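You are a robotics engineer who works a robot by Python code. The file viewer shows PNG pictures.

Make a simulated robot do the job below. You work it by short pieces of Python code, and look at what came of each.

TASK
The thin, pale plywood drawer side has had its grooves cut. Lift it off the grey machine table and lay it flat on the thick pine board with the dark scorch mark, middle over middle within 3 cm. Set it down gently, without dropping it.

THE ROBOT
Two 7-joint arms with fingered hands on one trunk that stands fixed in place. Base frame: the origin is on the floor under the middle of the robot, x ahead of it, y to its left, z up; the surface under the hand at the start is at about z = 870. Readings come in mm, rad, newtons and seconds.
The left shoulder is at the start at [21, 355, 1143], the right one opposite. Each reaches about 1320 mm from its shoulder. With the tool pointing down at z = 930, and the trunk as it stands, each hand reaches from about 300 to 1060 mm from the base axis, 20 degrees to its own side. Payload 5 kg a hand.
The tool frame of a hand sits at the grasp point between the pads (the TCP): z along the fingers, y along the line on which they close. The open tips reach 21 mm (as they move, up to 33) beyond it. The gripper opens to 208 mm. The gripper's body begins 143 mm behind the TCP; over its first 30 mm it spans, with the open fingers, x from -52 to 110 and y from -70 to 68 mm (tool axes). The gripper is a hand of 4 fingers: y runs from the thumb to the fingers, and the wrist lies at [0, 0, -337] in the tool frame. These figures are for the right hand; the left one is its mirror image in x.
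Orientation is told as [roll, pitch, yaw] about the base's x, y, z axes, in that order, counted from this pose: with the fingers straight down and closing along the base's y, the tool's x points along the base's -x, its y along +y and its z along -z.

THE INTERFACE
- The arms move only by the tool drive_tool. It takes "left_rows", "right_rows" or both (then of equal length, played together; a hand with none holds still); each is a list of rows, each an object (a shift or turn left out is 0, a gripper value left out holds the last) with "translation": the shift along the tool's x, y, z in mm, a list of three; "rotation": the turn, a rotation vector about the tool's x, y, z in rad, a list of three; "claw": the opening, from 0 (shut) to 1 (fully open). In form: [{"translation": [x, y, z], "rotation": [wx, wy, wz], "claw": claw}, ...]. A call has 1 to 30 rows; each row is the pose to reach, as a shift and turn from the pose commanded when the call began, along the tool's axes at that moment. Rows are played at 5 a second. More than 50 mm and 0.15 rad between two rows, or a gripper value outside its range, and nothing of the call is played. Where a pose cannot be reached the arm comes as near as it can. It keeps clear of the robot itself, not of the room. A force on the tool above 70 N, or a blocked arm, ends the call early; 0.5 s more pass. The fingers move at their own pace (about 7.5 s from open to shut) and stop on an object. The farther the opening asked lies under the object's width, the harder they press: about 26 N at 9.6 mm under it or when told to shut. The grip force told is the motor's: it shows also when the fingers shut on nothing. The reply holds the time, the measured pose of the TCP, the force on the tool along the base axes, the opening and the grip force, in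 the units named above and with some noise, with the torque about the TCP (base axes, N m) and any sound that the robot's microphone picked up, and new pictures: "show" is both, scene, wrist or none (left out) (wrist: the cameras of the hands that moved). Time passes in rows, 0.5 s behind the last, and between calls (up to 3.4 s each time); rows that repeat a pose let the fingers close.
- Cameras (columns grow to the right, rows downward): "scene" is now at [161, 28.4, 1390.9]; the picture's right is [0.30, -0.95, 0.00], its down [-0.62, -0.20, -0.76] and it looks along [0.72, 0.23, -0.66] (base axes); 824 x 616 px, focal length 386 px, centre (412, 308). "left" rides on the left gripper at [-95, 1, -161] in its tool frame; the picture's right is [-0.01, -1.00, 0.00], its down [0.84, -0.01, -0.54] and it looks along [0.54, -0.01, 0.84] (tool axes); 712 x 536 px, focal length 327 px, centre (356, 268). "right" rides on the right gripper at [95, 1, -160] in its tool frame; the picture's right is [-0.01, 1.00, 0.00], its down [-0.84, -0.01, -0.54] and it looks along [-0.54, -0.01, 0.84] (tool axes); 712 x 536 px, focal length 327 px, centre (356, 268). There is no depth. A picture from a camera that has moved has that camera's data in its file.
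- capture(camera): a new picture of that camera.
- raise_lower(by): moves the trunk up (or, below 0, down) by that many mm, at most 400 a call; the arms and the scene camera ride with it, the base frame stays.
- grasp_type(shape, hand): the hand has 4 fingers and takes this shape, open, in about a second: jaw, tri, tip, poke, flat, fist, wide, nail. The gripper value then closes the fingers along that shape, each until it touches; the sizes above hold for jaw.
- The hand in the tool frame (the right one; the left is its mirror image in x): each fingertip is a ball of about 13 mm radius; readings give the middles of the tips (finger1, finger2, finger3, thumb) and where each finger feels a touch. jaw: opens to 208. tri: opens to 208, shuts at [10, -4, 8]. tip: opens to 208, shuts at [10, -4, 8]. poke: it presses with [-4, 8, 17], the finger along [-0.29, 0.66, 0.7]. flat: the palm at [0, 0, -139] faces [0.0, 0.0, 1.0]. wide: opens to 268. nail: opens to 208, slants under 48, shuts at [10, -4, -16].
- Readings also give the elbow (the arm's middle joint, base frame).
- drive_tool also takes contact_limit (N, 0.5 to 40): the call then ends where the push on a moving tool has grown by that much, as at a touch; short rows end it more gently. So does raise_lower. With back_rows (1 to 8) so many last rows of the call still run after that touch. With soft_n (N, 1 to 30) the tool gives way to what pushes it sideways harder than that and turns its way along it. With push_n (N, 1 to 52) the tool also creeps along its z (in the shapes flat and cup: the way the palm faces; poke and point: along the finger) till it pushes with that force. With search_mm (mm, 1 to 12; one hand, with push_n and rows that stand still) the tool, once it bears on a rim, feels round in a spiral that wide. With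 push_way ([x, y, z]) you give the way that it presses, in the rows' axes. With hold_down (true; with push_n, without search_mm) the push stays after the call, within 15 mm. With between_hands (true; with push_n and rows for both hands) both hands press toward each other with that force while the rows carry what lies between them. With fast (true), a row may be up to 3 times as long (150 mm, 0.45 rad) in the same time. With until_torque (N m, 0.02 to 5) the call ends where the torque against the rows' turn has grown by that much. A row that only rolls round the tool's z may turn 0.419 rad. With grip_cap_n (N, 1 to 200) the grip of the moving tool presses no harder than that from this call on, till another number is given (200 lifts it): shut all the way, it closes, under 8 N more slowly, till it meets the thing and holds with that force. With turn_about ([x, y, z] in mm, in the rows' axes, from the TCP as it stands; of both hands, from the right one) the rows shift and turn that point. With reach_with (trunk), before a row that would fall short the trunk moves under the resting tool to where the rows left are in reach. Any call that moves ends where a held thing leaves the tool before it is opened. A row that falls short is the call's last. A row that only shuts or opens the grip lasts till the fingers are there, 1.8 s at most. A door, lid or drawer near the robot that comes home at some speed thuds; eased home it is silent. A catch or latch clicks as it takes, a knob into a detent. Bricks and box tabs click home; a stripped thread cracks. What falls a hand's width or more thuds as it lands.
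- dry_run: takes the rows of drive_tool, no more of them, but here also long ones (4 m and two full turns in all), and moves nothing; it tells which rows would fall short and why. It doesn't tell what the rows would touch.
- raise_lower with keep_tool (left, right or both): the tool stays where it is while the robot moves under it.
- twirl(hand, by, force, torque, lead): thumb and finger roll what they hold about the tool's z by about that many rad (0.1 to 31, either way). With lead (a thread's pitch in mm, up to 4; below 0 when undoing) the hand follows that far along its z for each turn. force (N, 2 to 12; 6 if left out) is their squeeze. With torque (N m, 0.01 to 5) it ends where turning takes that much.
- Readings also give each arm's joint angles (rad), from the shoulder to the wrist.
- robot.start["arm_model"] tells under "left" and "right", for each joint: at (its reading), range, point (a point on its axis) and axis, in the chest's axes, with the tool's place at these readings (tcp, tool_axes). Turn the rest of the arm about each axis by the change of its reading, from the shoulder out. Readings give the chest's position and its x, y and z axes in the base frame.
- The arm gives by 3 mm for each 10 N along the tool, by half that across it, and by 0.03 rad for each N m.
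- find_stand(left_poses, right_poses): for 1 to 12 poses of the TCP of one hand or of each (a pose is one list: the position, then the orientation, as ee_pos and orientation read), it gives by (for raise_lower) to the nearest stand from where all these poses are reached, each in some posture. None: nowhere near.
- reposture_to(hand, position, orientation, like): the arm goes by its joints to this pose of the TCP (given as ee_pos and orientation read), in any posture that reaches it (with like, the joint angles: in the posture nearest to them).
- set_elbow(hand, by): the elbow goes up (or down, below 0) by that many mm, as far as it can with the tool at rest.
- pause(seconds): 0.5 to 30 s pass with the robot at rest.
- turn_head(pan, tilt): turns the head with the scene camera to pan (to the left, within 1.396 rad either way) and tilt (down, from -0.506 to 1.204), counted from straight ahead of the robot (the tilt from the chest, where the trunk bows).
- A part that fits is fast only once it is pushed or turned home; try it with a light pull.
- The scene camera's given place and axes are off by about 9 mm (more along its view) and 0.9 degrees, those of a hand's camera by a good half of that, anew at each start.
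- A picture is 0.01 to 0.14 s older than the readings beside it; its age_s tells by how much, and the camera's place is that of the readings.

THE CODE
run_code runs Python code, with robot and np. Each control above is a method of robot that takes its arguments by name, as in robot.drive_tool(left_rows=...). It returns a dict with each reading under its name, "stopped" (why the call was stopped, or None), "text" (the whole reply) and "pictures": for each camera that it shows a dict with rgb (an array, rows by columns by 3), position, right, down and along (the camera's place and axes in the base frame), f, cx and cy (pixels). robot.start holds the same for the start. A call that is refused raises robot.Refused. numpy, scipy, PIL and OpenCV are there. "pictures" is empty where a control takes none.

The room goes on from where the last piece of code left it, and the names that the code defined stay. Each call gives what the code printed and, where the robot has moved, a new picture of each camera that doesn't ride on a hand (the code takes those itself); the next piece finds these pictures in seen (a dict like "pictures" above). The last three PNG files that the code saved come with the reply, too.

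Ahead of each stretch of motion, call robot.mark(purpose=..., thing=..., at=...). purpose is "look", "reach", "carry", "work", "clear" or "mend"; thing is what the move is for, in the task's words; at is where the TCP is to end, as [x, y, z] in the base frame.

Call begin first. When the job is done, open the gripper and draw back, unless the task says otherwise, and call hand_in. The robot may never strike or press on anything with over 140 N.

Request:
begin()

```text
The code runs in /workdir/runs/start0.
clock: 0.0
left_ee_pos: [436.1, 516.0, 1132.7]
left_orientation: [0.001, -0.002, 0.376]
left_contact_force: [-0.2, -0.3, 0.2]
left_ft_torque: [0.0, -0.01, 0.0]
left_finger_gap: 207.8
left_gripper_force: 0.0
left_shape: jaw
left_fingertips: [[-29.0, 116.7, 8.7], [28.7, 116.9, 8.3], [29.2, -116.8, 7.6], [-29.3, -116.6, 7.5]]
left_joint angles: [0.117, 2.288, 0.225, 2.105, -0.785, 1.478, -0.658]
left_elbow: [17.4, 734.3, 1488.1]
right_ee_pos: [676.4, 0.4, 1102.4]
right_orientation: [0.0, -0.001, 0.374]
right_contact_force: [0.3, -0.6, 0.3]
right_ft_torque: [0.04, -0.02, -0.01]
right_finger_gap: 207.9
right_gripper_force: 0.0
right_shape: jaw
right_fingertips: [[28.7, 115.0, 9.2], [-28.8, 116.1, 8.8], [-28.8, -116.0, 8.7], [28.9, -117.0, 7.4]]
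right_joint angles: [1.73, 0.15, -1.173, 1.389, 1.656, -2.011, -0.656]
right_elbow: [521.0, -397.0, 1236.6]
trunk travel left (down, up): [-521.0, 100.0]
chest position: [1.4, 0.3, 1143.1]
chest axes: [[1.0, 0.0, -0.0031], [0.0, 1.0, 0.0], [0.0031, 0.0, 1.0]]
head pan, tilt: [0.307, 0.716]
at 0 s; pictures: scene
```

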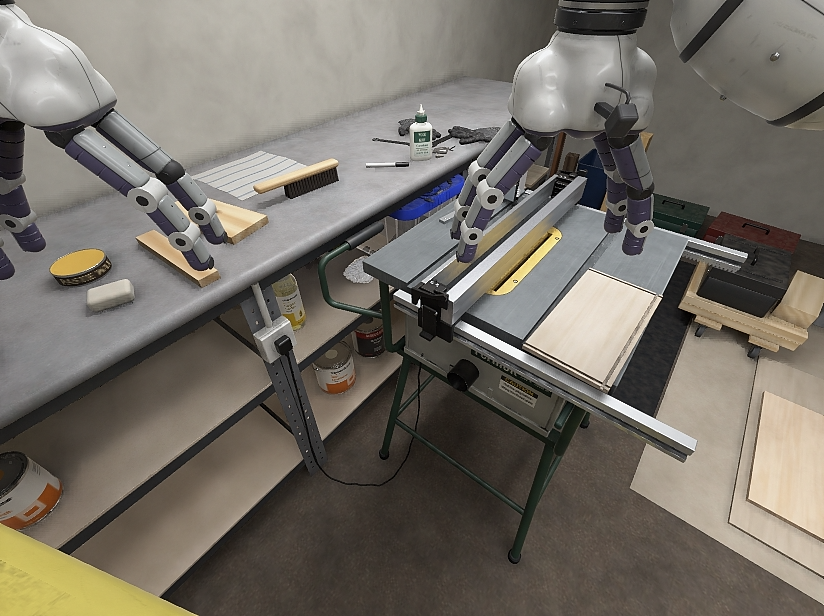

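```python
from PIL import Image
import json
print({k:(v if k not in('pictures','arm_model') else None) for k,v in robot.start.items()})
print(robot.start['arm_model'])
P={}
for c in ['scene','left','right']:
    r=robot.capture(camera=c)
    p=r['pictures'][c]; P[c]=p
    print(c,{k:v for k,v in p.items() if k!='rgb'})
    Image.fromarray(p['rgb']).resize((p['rgb'].shape[1]*2,p['rgb'].shape[0]*2),Image.LANCZOS).save(f'{c}0.png')
```

```text
{'stopped': None, 'text': 'clock: 0.0\nleft_ee_pos: [436.1, 516.0, 1132.7]\nleft_orientation: [0.001, -0.002, 0.376]\nleft_contact_force: [-0.2, -0.3, 0.2]\nleft_ft_torque: [0.0, -0.01, 0.0]\nleft_finger_gap: 207.8\nleft_gripper_force: 0.0\nleft_shape: jaw\nleft_fingertips: [[-29.0, 116.7, 8.7], [28.7, 116.9, 8.3], [29.2, -116.8, 7.6], [-29.3, -116.6, 7.5]]\nleft_joint angles: [0.117, 2.288, 0.225, 2.105, -0.785, 1.478, -0.658]\nleft_elbow: [17.4, 734.3, 1488.1]\nright_ee_pos: [676.4, 0.4, 1102.4]\nright_orientation: [0.0, -0.001, 0.374]\nright_contact_force: [0.3, -0.6, 0.3]\nright_ft_torque: [0.04, -0.02, -0.01]\nright_finger_gap: 207.9\nright_gripper_force: 0.0\nright_shape: jaw\nright_fingertips: [[28.7, 115.0, 9.2], [-28.8, 116.1, 8.8], [-28.8, -116.0, 8.7], [28.9, -117.0, 7.4]]\nright_joint angles: [1.73, 0.15, -1.173, 1.389, 1.656, -2.011, -0.656]\nright_elbow: [521.0, -397.0, 1236.6]\ntrunk travel left (down, up): [-521.0, 100.0]\nchest position: [1.4, 0.3, 1143.1]\nchest axes: [[1.0, 0.0, -0.0031], [0.0, 1.0, 0.0], [0.0031, 0.0, 1.0]]\nhead pan, tilt: [0.307, 0.716]', 'clock': 0.0, 'left_ee_pos': [436.1, 516.0, 1132.7], 'left_orientation': [0.001, -0.002, 0.376], 'left_contact_force': [-0.2, -0.3, 0.2], 'left_ft_torque': [0.0, -0.01, 0.0], 'left_finger_gap': 207.8, 'left_gripper_force': 0.0, 'left_shape': 'jaw', 'left_fingertips':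 [[-29.0, 116.7, 8.7], [28.7, 116.9, 8.3], [29.2, -116.8, 7.6], [-29.3, -116.6, 7.5]], 'left_joint angles': [0.117, 2.288, 0.225, 2.105, -0.785, 1.478, -0.658], 'left_elbow': [17.4, 734.3, 1488.1], 'right_ee_pos': [676.4, 0.4, 1102.4], 'right_orientation': [0.0, -0.001, 0.374], 'right_contact_force': [0.3, -0.6, 0.3], 'right_ft_torque': [0.04, -0.02, -0.01], 'right_finger_gap': 207.9, 'right_gripper_force': 0.0, 'right_shape': 'jaw', 'right_fingertips': [[28.7, 115.0, 9.2], [-28.8, 116.1, 8.8], [-28.8, -116.0, 8.7], [28.9, -117.0, 7.4]], 'right_joint angles': [1.73, 0.15, -1.173, 1.389, 1.656, -2.011, -0.656], 'right_elbow': [521.0, -397.0, 1236.6], 'trunk travel left (down, up)': [-521.0, 100.0], 'chest position': [1.4, 0.3, 1143.1], 'chest axes': [[1.0, 0.0, -0.0031], [0.0, 1.0, 0.0], [0.0031, 0.0, 1.0]], 'head pan, tilt': [0.307, 0.716], 'pictures': None, 'arm_model': None}
{'left': {'at': [0.11746, 2.2883, 0.22515, 2.10417, -0.7861, 1.47742, -0.65869], 'range': [[-1.15192, 2.96706], [-0.40143, 2.56563], [-2.56563, 2.56563], [0.03491, 2.51327], [-2.86234, 2.86234], [-2.00713, 2.00713], [-3.00197, 3.00197]], 'point': [[20.0, 268.6, 0.0], [20.0, 355.3, 0.0], [8.3, 470.5, 99.8], [16.0, 733.8, 343.2], [160.3, 678.5, 355.9], [434.1, 515.5, 327.2], [434.3, 515.5, 272.2]], 'axis': [[0.0, -1.0, 0.0], [0.9931, 0.0, 0.1172], [0.077, -0.7535, -0.653], [0.3078, 0.6409, -0.7032], [-0.8558, 0.5095, 0.0898], [0.5117, 0.8592, 0.0021], [-0.004, -0.0001, 1.0]], 'slides': [False, False, False, False, False, False, False], 'tcp': [435.4, 515.6, -10.0], 'tool_axes': [[-0.9305, -0.3662, -0.0038], [-0.3662, 0.9305, -0.0014], [0.004, 0.0001, -1.0]]}, 'right': {'at': [1.72962, 0.14975, -1.17286, 1.38841, 1.65667, -2.0101, -0.65572], 'range': [[-1.15192, 2.96706], [-0.40143, 2.56563], [-2.56563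, 2.56563], [0.03491, 2.51327], [-2.86234, 2.86234], [-2.00713, 2.00713], [-3.00197, 3.00197]], 'point': [[20.0, -268.6, 0.0], [20.0, -355.3, 0.0], [169.3, -378.1, 23.9], [520.4, -397.5, 94.7], [593.2, -278.2, 161.9], [673.3, -0.1, 298.1], [673.5, -0.1, 243.1]], 'axis': [[0.0, -1.0, 0.0], [0.1582, 0.0, -0.9874], [0.9763, -0.1493, 0.1564], [-0.2029, -0.3831, 0.9011], [0.2504, 0.8694, 0.426], [0.9606, -0.2781, 0.0029], [0.0031, 0.0, -1.0]], 'slides': [False, False, False, False, False, False, False], 'tcp': [674.4, -0.1, -39.0], 'tool_axes': [[-0.9309, -0.3652, -0.0029], [-0.3652, 0.9309, -0.0011], [0.0031, 0.0, -1.0]]}}
scene {'position': array([ 161. ,   28.4, 1390.9]), 'right': array([ 0.3026, -0.9531,  0.    ]), 'down': array([-0.6248, -0.1984, -0.7552]), 'along': array([ 0.7198,  0.2285, -0.6555]), 'f': 386.2, 'cx': 412.0, 'cy': 308.0, 'age_s': 0.036}
left {'position': array([ 523.6,  551.4, 1293.7]), 'right': array([ 3.792e-01, -9.253e-01, -8.000e-04]), 'down': array([-0.7794, -0.3199,  0.5387]), 'along': array([-0.4987, -0.2036, -0.8425]), 'f': 327.4, 'cx': 356.0, 'cy': 268.0, 'age_s': 0.039}
right {'position': array([ 587.2,  -34.8, 1261.1]), 'right': array([-0.3511,  0.9363, -0.    ]), 'down': array([0.7897, 0.2961, 0.5372]), 'along': array([ 0.503 ,  0.1886, -0.8434]), 'f': 327.4, 'cx': 356.0, 'cy': 268.0, 'age_s': 0.028}
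at 0 s; pictures: scene0.png, left0.png, right0.png
```

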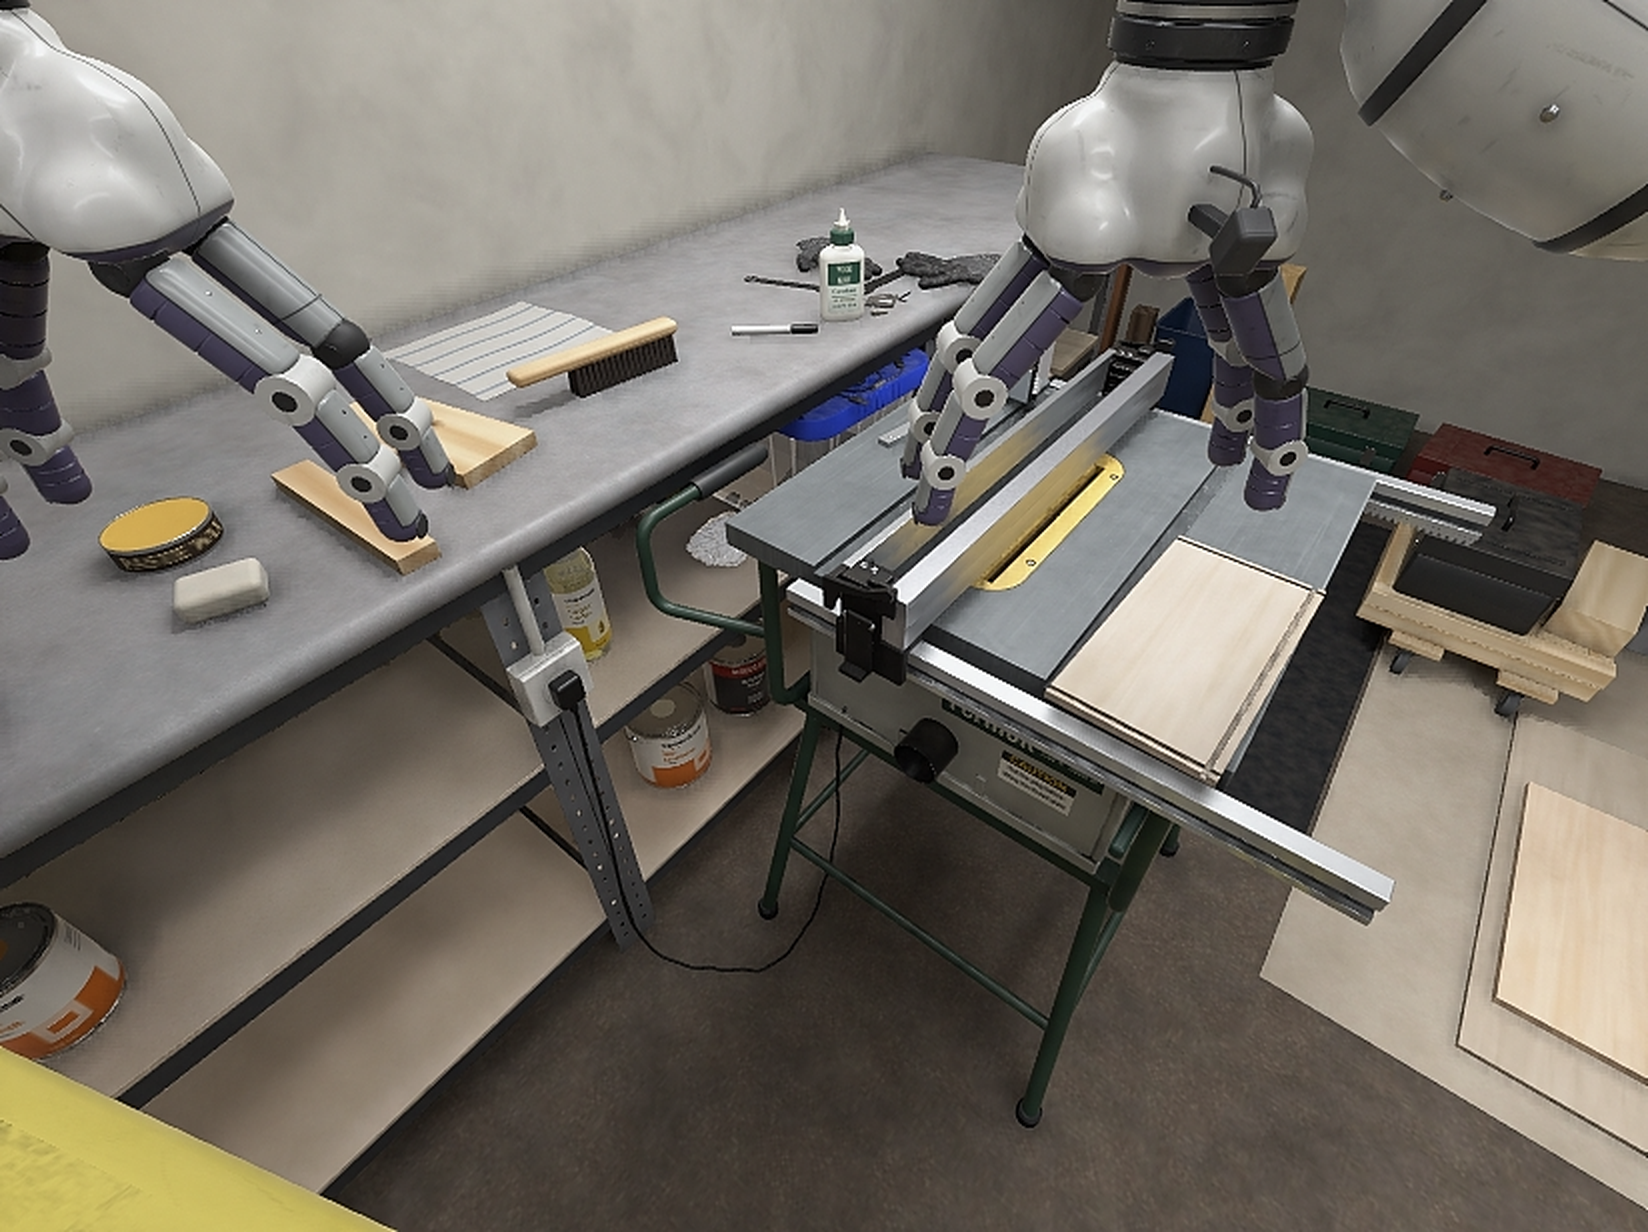

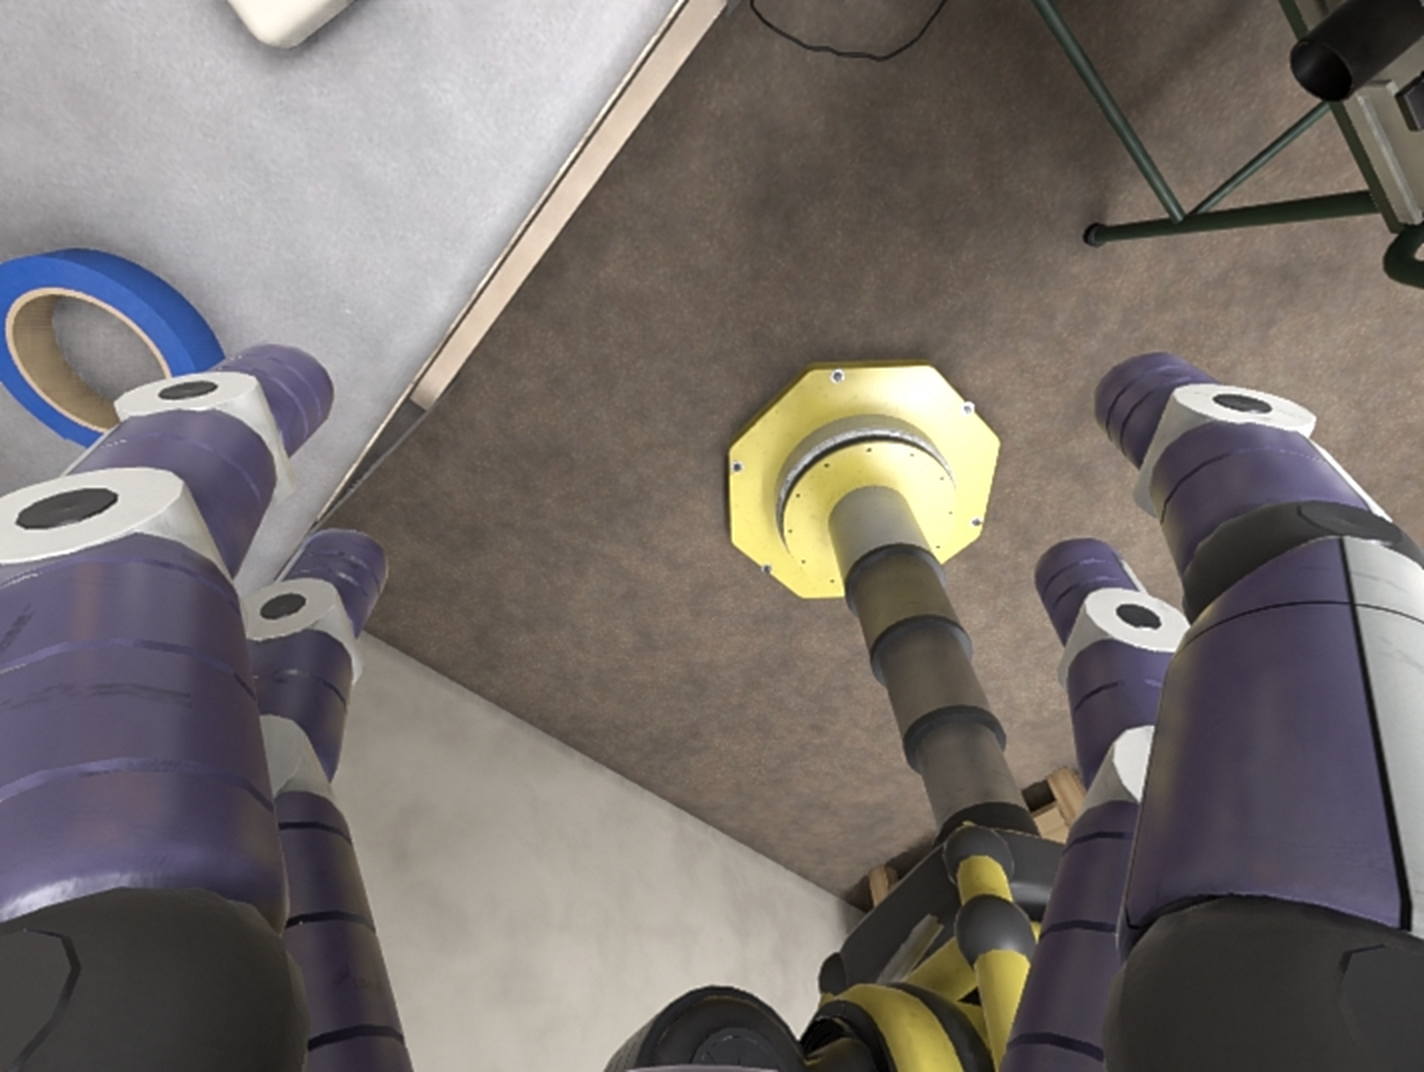

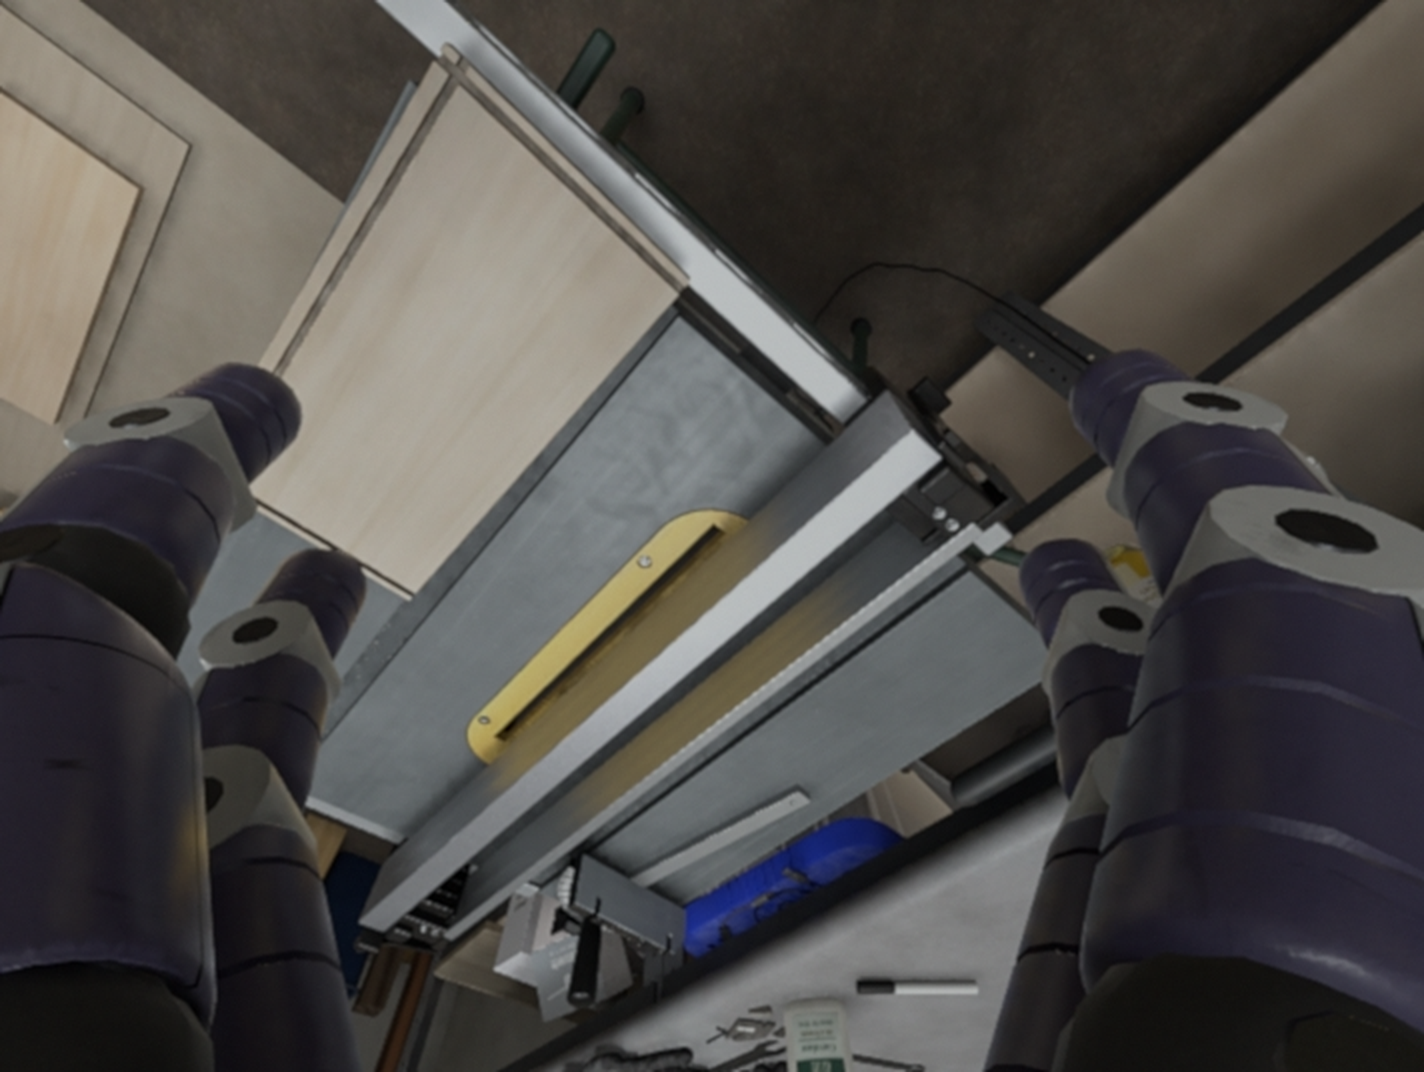

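```python
from PIL import ImageDraw
def crop(p,box,s,name,grid=20):
    im=Image.fromarray(p['rgb']).crop(box); im=im.resize((im.width*s,im.height*s),Image.BICUBIC)
    d=ImageDraw.Draw(im)
    if grid:
        for x in range((box[0]//grid+1)*grid,box[2],grid):
            X=(x-box[0]+0.5)*s; d.line([X,0,X,8],fill=(255,0,0)); d.text((X+2,8),str(x),fill=(255,0,0))
        for y in range((box[1]//grid+1)*grid,box[3],grid):
            Y=(y-box[1]+0.5)*s; d.line([0,Y,8,Y],fill=(255,0,0)); d.text((10,Y-4),str(y),fill=(255,0,0))
    im.save(name)
crop(P['scene'],(500,240,700,420),7,'a.png')
crop(P['scene'],(110,170,310,310),7,'b.png')
crop(P['right'],(100,0,380,320),4,'c.png')
```

```text
at 0 s; pictures: a.png, b.png, c.png
```

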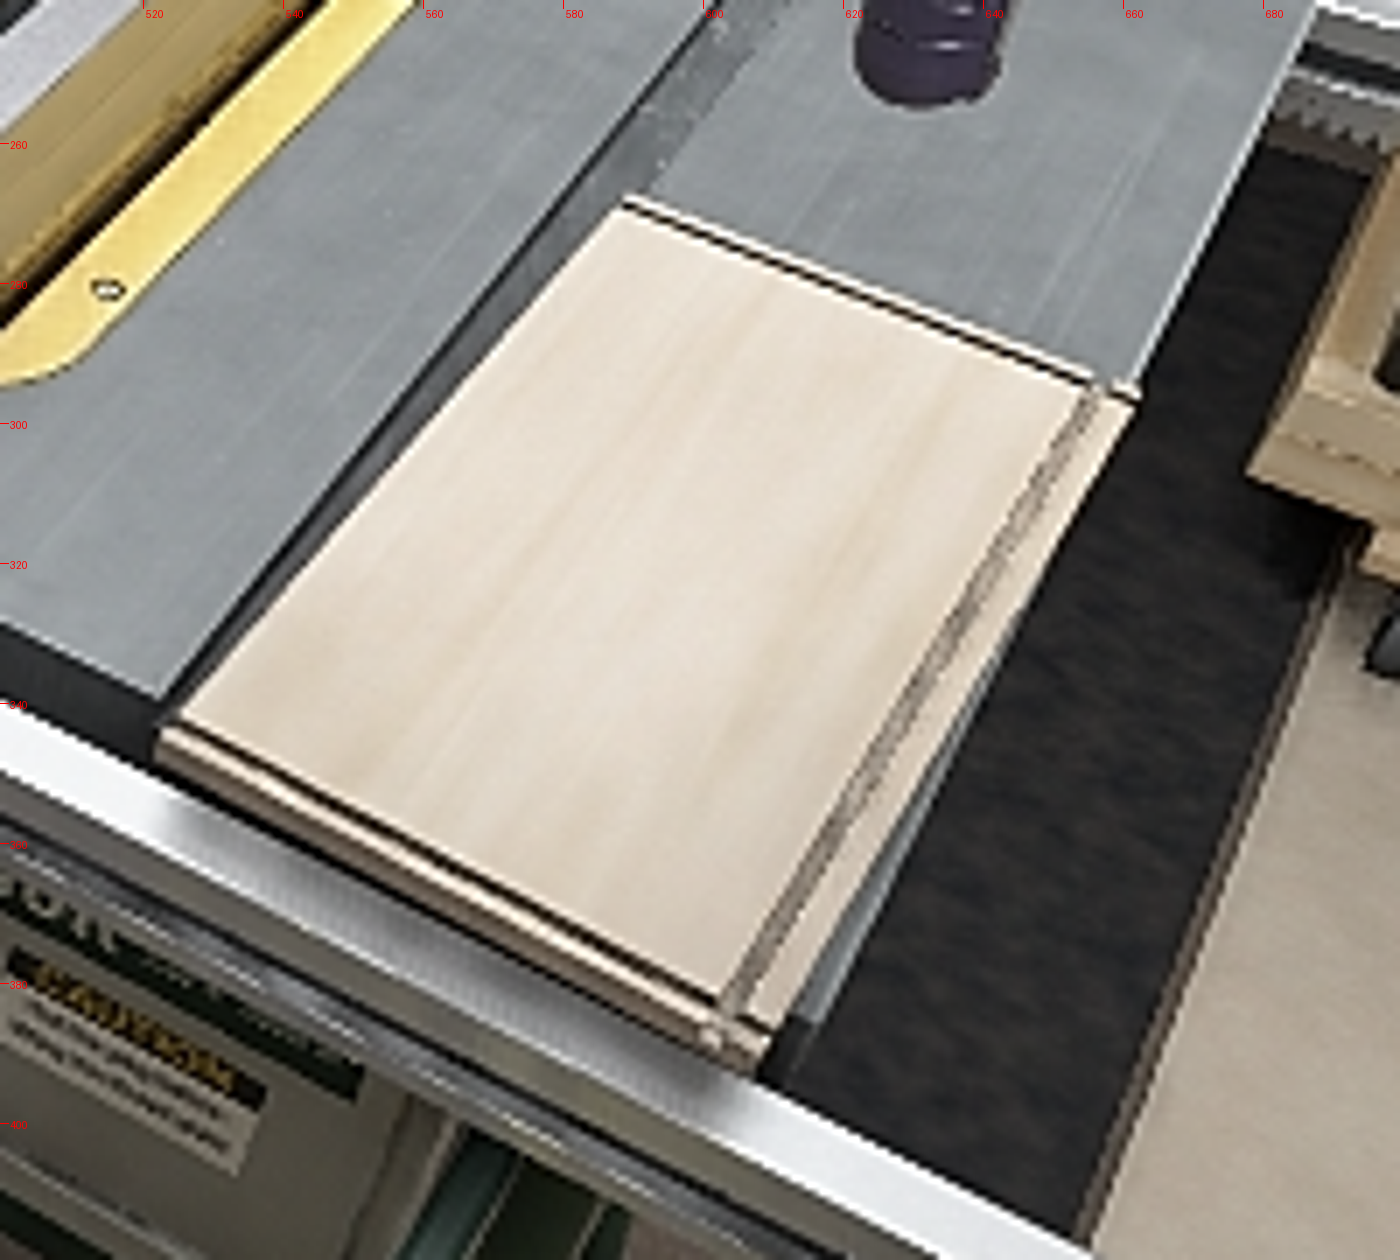

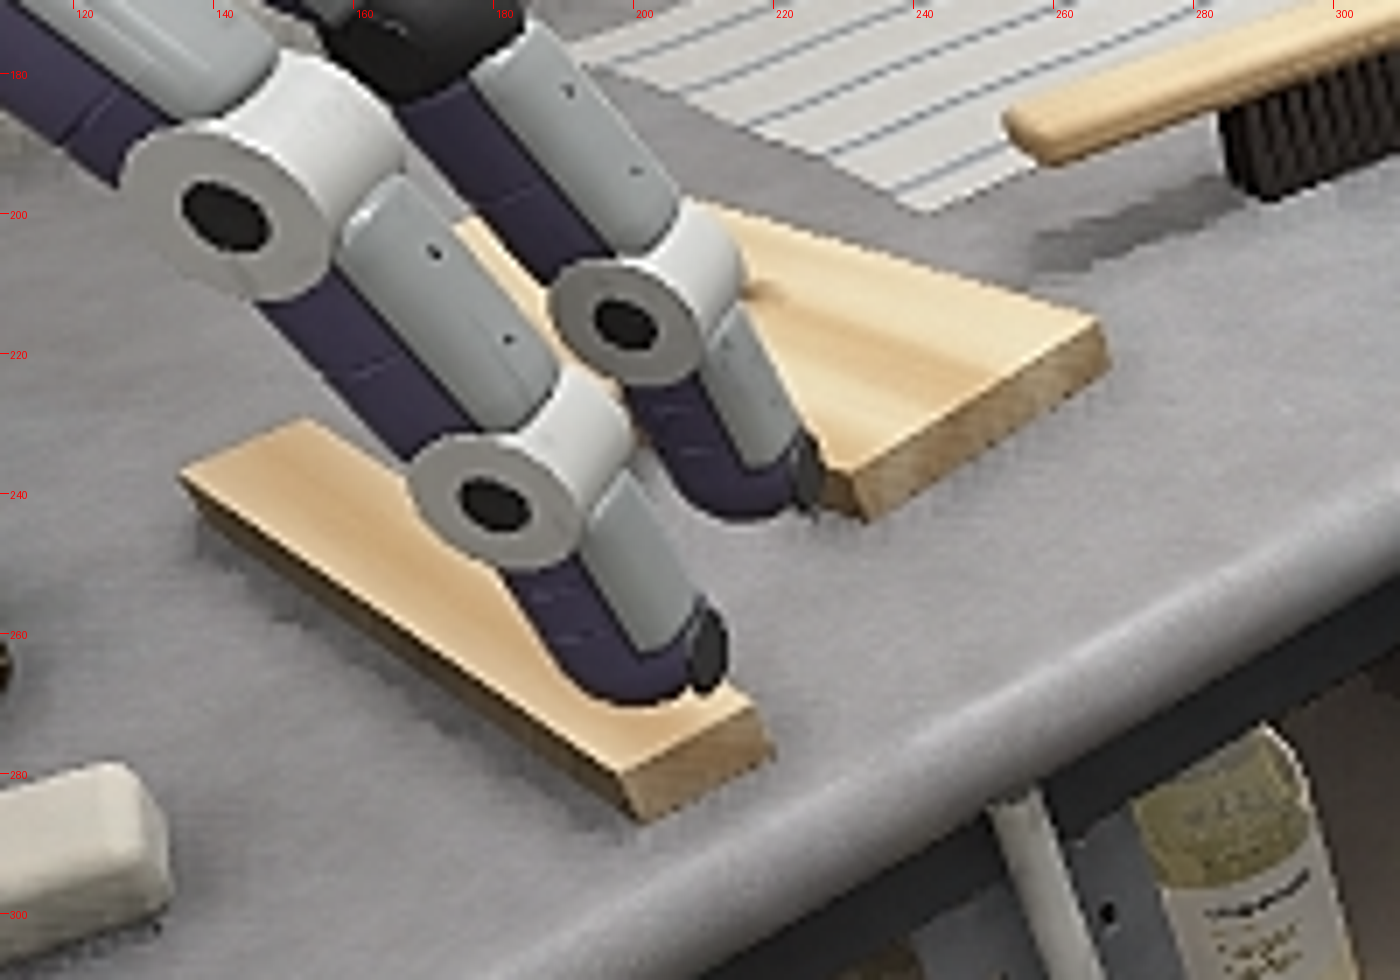

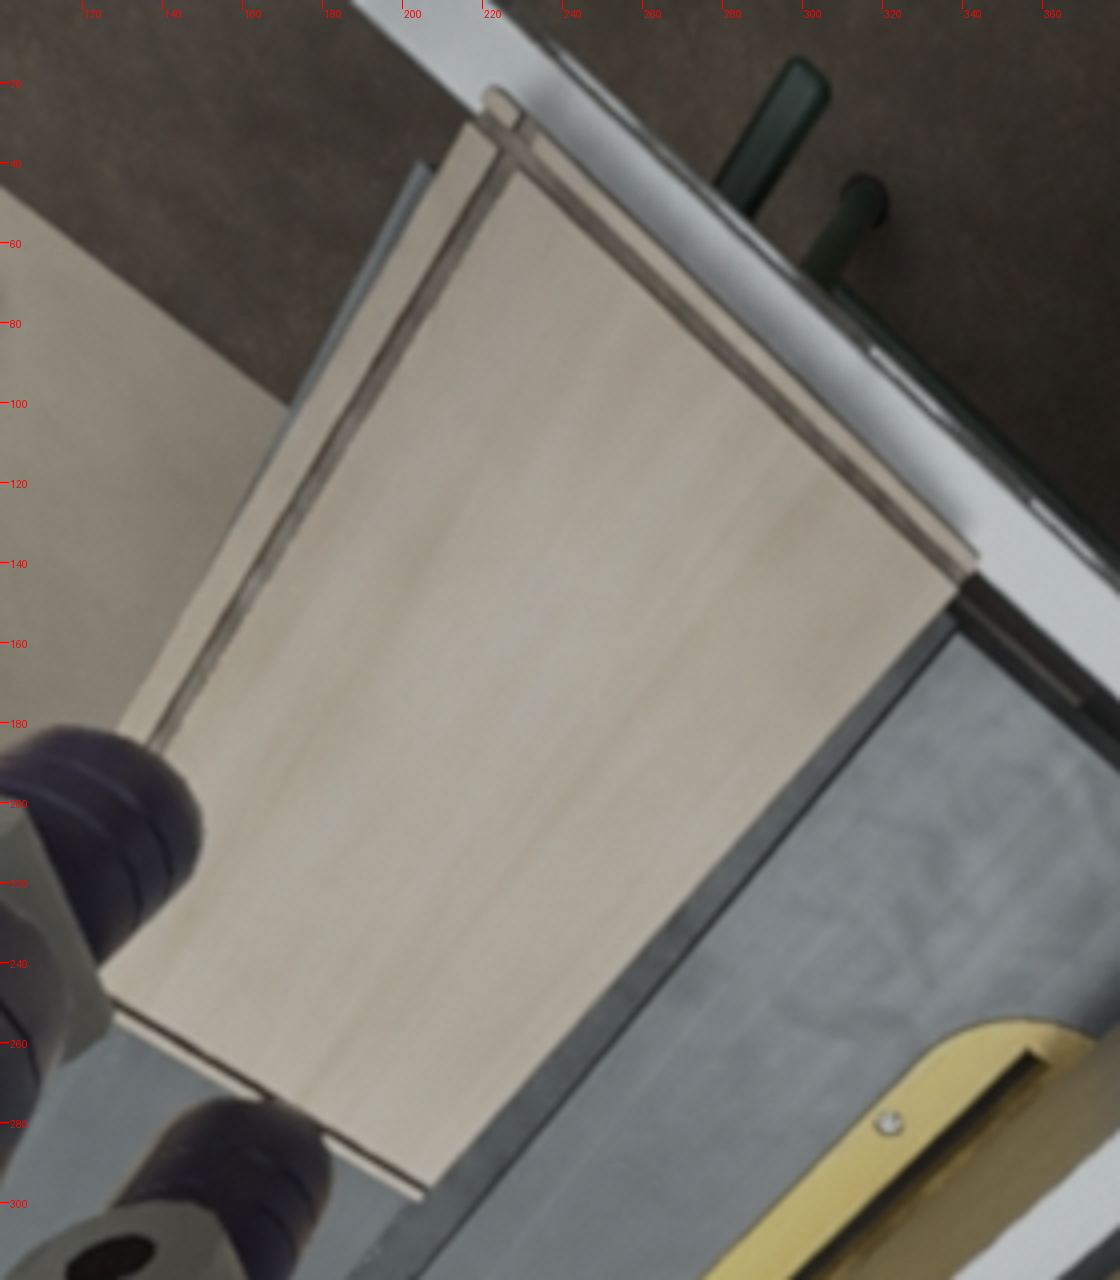

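```python
def ray(p,u,v):
    d=np.array(p['along'])+np.array(p['right'])*(u-p['cx'])/p['f']+np.array(p['down'])*(v-p['cy'])/p['f']
    return np.array(p['position'],float),d/np.linalg.norm(d)
def onz(p,u,v,z):
    o,d=ray(p,u,v); return o+d*(z-o[2])/d[2]
def tri(obs):
    A=np.zeros((3,3));b=np.zeros(3)
    rs=[ray(*o) for o in obs]
    for o,d in rs:
        M=np.eye(3)-np.outer(d,d);A+=M;b+=M@o
    x=np.linalg.solve(A,b)
    return x,[float(np.linalg.norm((np.eye(3)-np.outer(d,d))@(x-o))) for o,d in rs]
def proj(p,X):
    d=np.array(X,float)-p['position']; z=d@p['along']
    return np.array([p['cx']+p['f']*(d@p['right'])/z,p['cy']+p['f']*(d@p['down'])/z])
np.set_printoptions(precision=1,suppress=True)
def uc(box,s,X,Y): return (box[0]+X/s-0.5,box[1]+Y/s-0.5)
sa=lambda X,Y:uc((500,240),7,X,Y)
rc=lambda X,Y:uc((100,0),4,X,Y)
S,R=P['scene'],P['right']
pairs={'nearL':(sa(160,733),rc(982,556)),'nearR':(sa(768,1048),rc(492,83)),'farL':(sa(628,195),rc(420,1202)),
 'tabcornerR':(sa(815,1025),rc(420,160)),'slotcorner':(sa(160,697),rc(958,633)),'screw':(sa(108,290),rc(888,1123))}
for k,(a,b) in pairs.items():
    print(k,tri([(S,*a),(R,*b)]),onz(S,*a,882),onz(R,*b,882))
print('farR',onz(S,*sa(1142,385),882))
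sb=lambda X,Y:uc((110,170),7,X,Y)
for k,a in {'A1':sb(855,472),'A2':sb(1098,320),'A1b':sb(866,522),'A2b':sb(1112,366),'A3':sb(455,225),'A4':sb(690,198),'B1':sb(180,477),'B2':sb(305,420),'B3':sb(752,705),'B4':sb(620,772)}.items():
    print(k,onz(S,*a,870),onz(S,*a,900))
```

```text
nearL (array([655.2, -17.2, 909.9]), [4.32714027498376, 4.327140274983735]) [684.9 -15.4 882. ] [659.9 -20.4 882. ]
nearR (array([ 600.9, -150.7,  909.1]), [1.5352628986459005, 1.5352628986459158]) [ 625.3 -159.   882. ] [ 601.9 -161.4  882. ]
farL (array([ 893.6, -122.2,  934.6]), [1.6208847075111104, 1.6208847075109627]) [ 977.7 -137.7  882. ] [ 943.2 -138.2  882. ]
tabcornerR (array([ 621.2, -166.4,  898.3]), [2.6394028543105503, 2.6394028543106316]) [ 635.6 -169.9  882. ] [ 622.8 -175.2  882. ]
slotcorner (array([677.8, -16.6, 900.4]), [4.092720007938663, 4.092720007938667]) [698.1 -14.1 882. ] [681.7 -19.9 882. ]
screw (array([832.4,  13.8, 909.5]), [5.602792853291226, 5.602792853291178]) [874.   18.6 882. ] [849.5  11.7 882. ]
farR [ 919.8 -281.5  882. ]
A1 [860.3 744.5 870. ] [820.1 703.3 900. ]
A2 [991.5 726.8 870. ] [943.6 686.6 900. ]
A1b [831.8 718.3 870. ] [793.2 678.5 900. ]
A2b [959.9 699.5 870. ] [913.8 660.8 900. ]
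A3 [ 982.5 1040.2  870. ] [935.2 981.9 900. ]
A4 [1035.1  961.8  870. ] [984.8 908.  900. ]
B1 [781.3 981.6 870. ] [745.6 926.7 900. ]
B2 [829.2 970.4 870. ] [790.7 916.2 900. ]
B3 [723.5 681.6 870. ] [691.1 644.  900. ]
B4 [679.7 697.3 870. ] [649.9 658.8 900. ]
at 0 s; pictures: none, as the robot has not moved
```

```python
from scipy.spatial.transform import Rotation as Rot
R0=np.diag([-1.,1,-1])
def Rm(o): return Rot.from_euler('xyz',o).as_matrix()@R0
st=robot.start
def tips(r,h): return np.array(r[h+'_ee_pos'])+np.array(r[h+'_fingertips'])@Rm(r[h+'_orientation']).T
def cropo(p,box,s,name,balls=(),pts=(),polys=(),gain=1.0):
    q=dict(p); q['rgb']=np.clip(255*(p['rgb']/255.)**(1/gain),0,255).astype(np.uint8)
    crop(q,box,s,name); im=Image.open(name); d=ImageDraw.Draw(im)
    f=lambda X:(proj(p,X)-np.array(box[:2])+0.5)*s
    for X in balls:
        o=np.array(p['position']); n=(X-o)/np.linalg.norm(X-o); a=np.cross(n,[0,0,1.]);a/=np.linalg.norm(a);b=np.cross(n,a)
        d.line([tuple(f(X+13*(a*np.cos(t)+b*np.sin(t)))) for t in np.linspace(0,2*np.pi,40)],fill=(0,255,0))
    for X in pts:
        c=f(X); d.ellipse([c[0]-3,c[1]-3,c[0]+3,c[1]+3],outline=(255,0,0))
    for pl in polys:
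        d.line([tuple(f(X)) for X in list(pl)+[pl[0]]],fill=(255,0,0))
    im.save(name)
cropo(S,(430,170,670,290),6,'a.png',tips(st,'right'),gain=1.5)
cropo(S,(0,180,240,300),6,'b.png',tips(st,'left'),gain=1.5)
cropo(R,(60,140,650,360),3,'c.png',tips(st,'right'),gain=1.5)
```

```text
at 0 s; pictures: a.png, b.png, c.png
```

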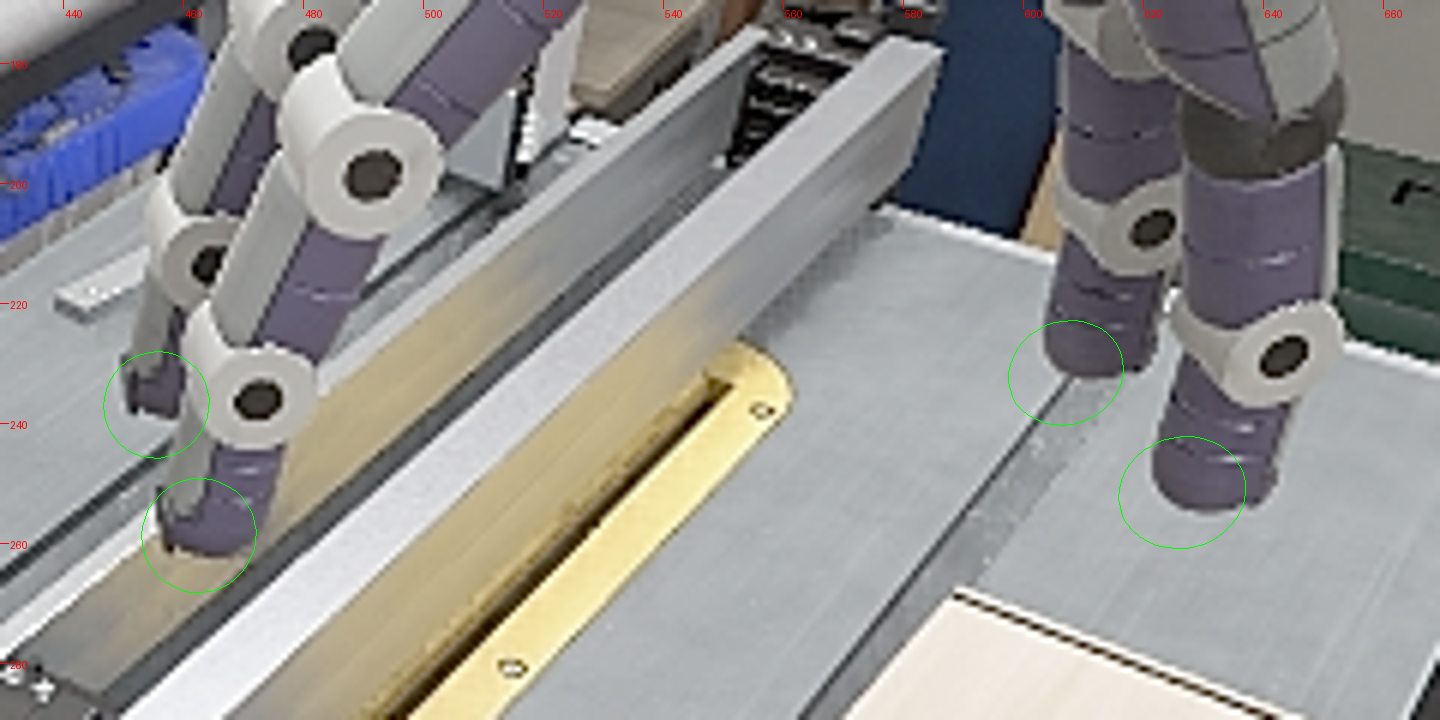

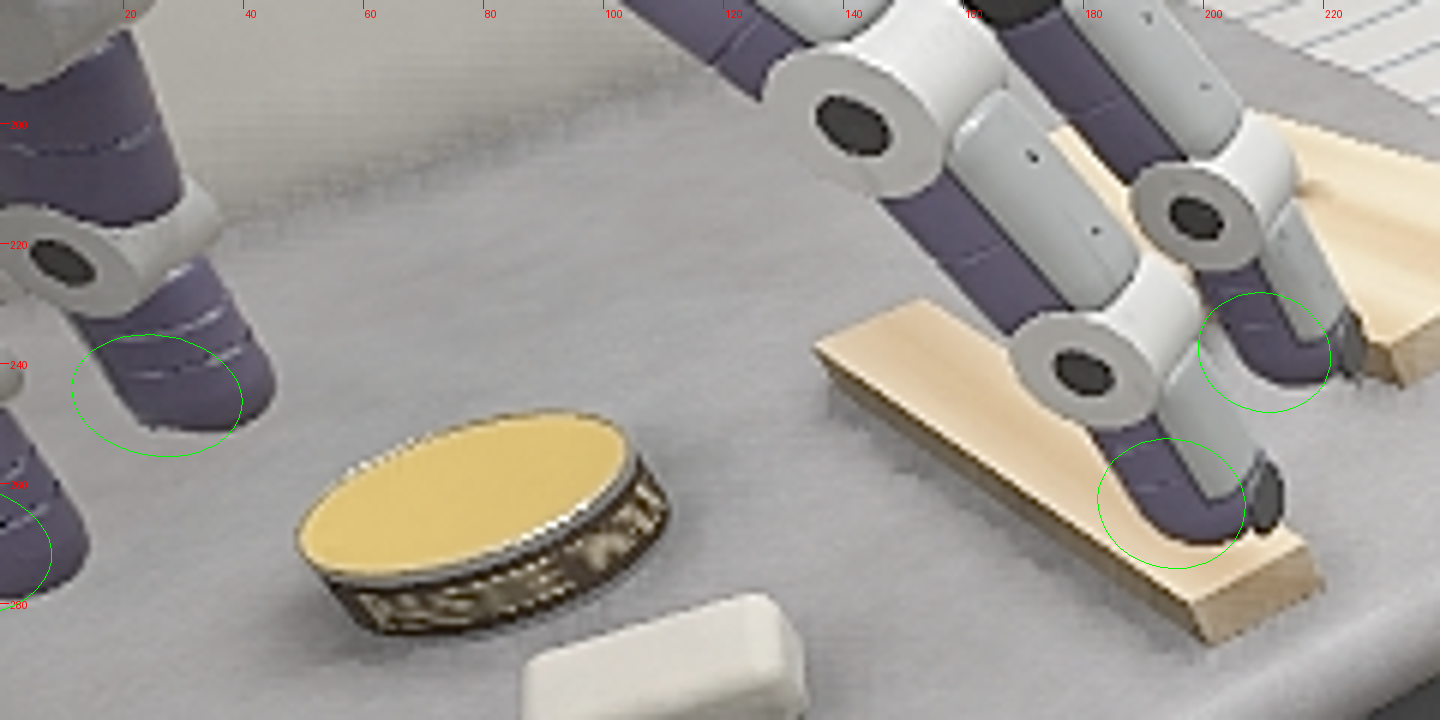

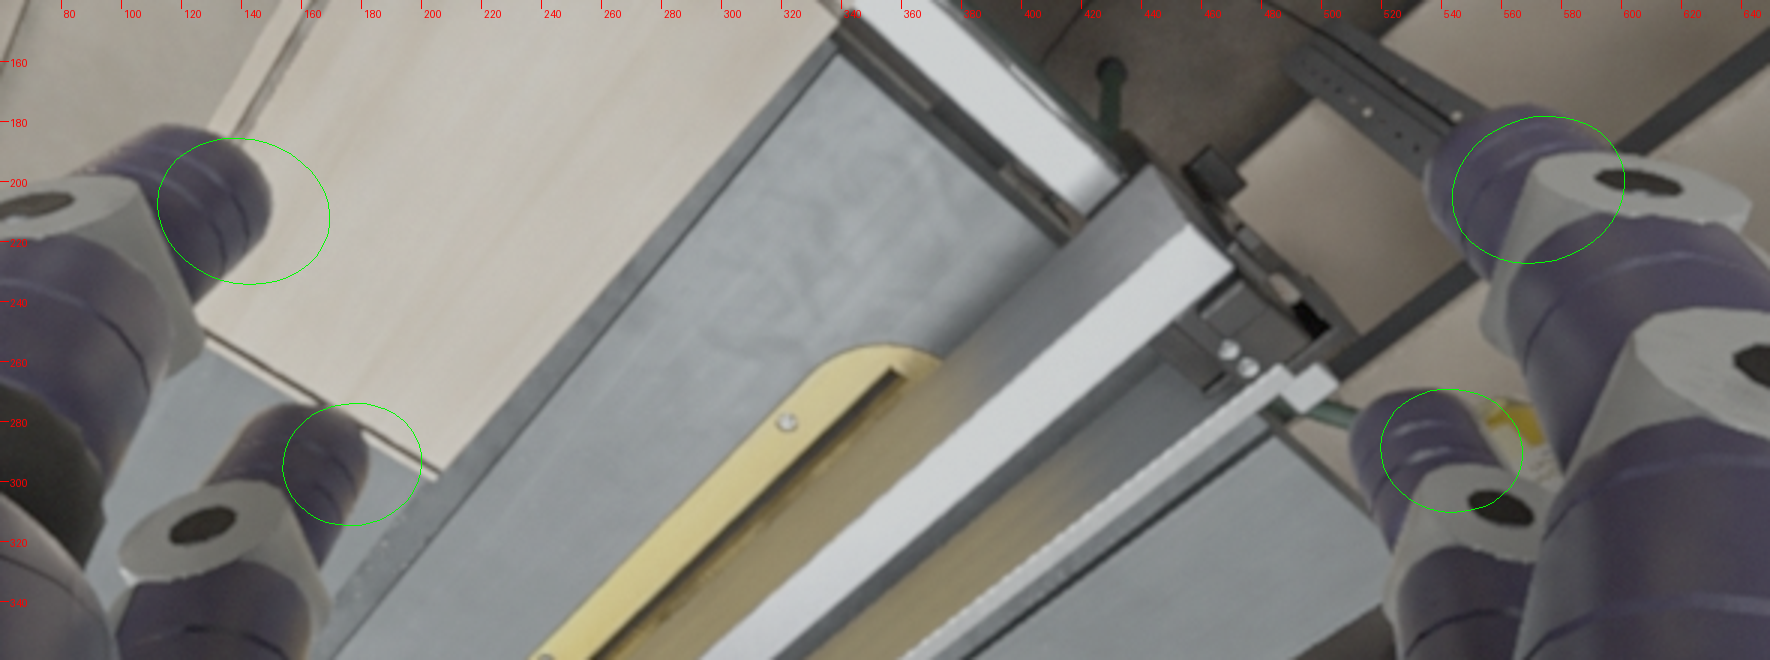

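```python
L=P['left']
cropo(S,(340,90,600,330),5,'a.png',gain=1.2)
cropo(R,(130,250,560,536),4,'b.png',gain=1.6)
cropo(S,(280,330,620,580),4,'c.png',gain=1.8)
```

```text
at 0 s; pictures: a.png, b.png, c.png
```

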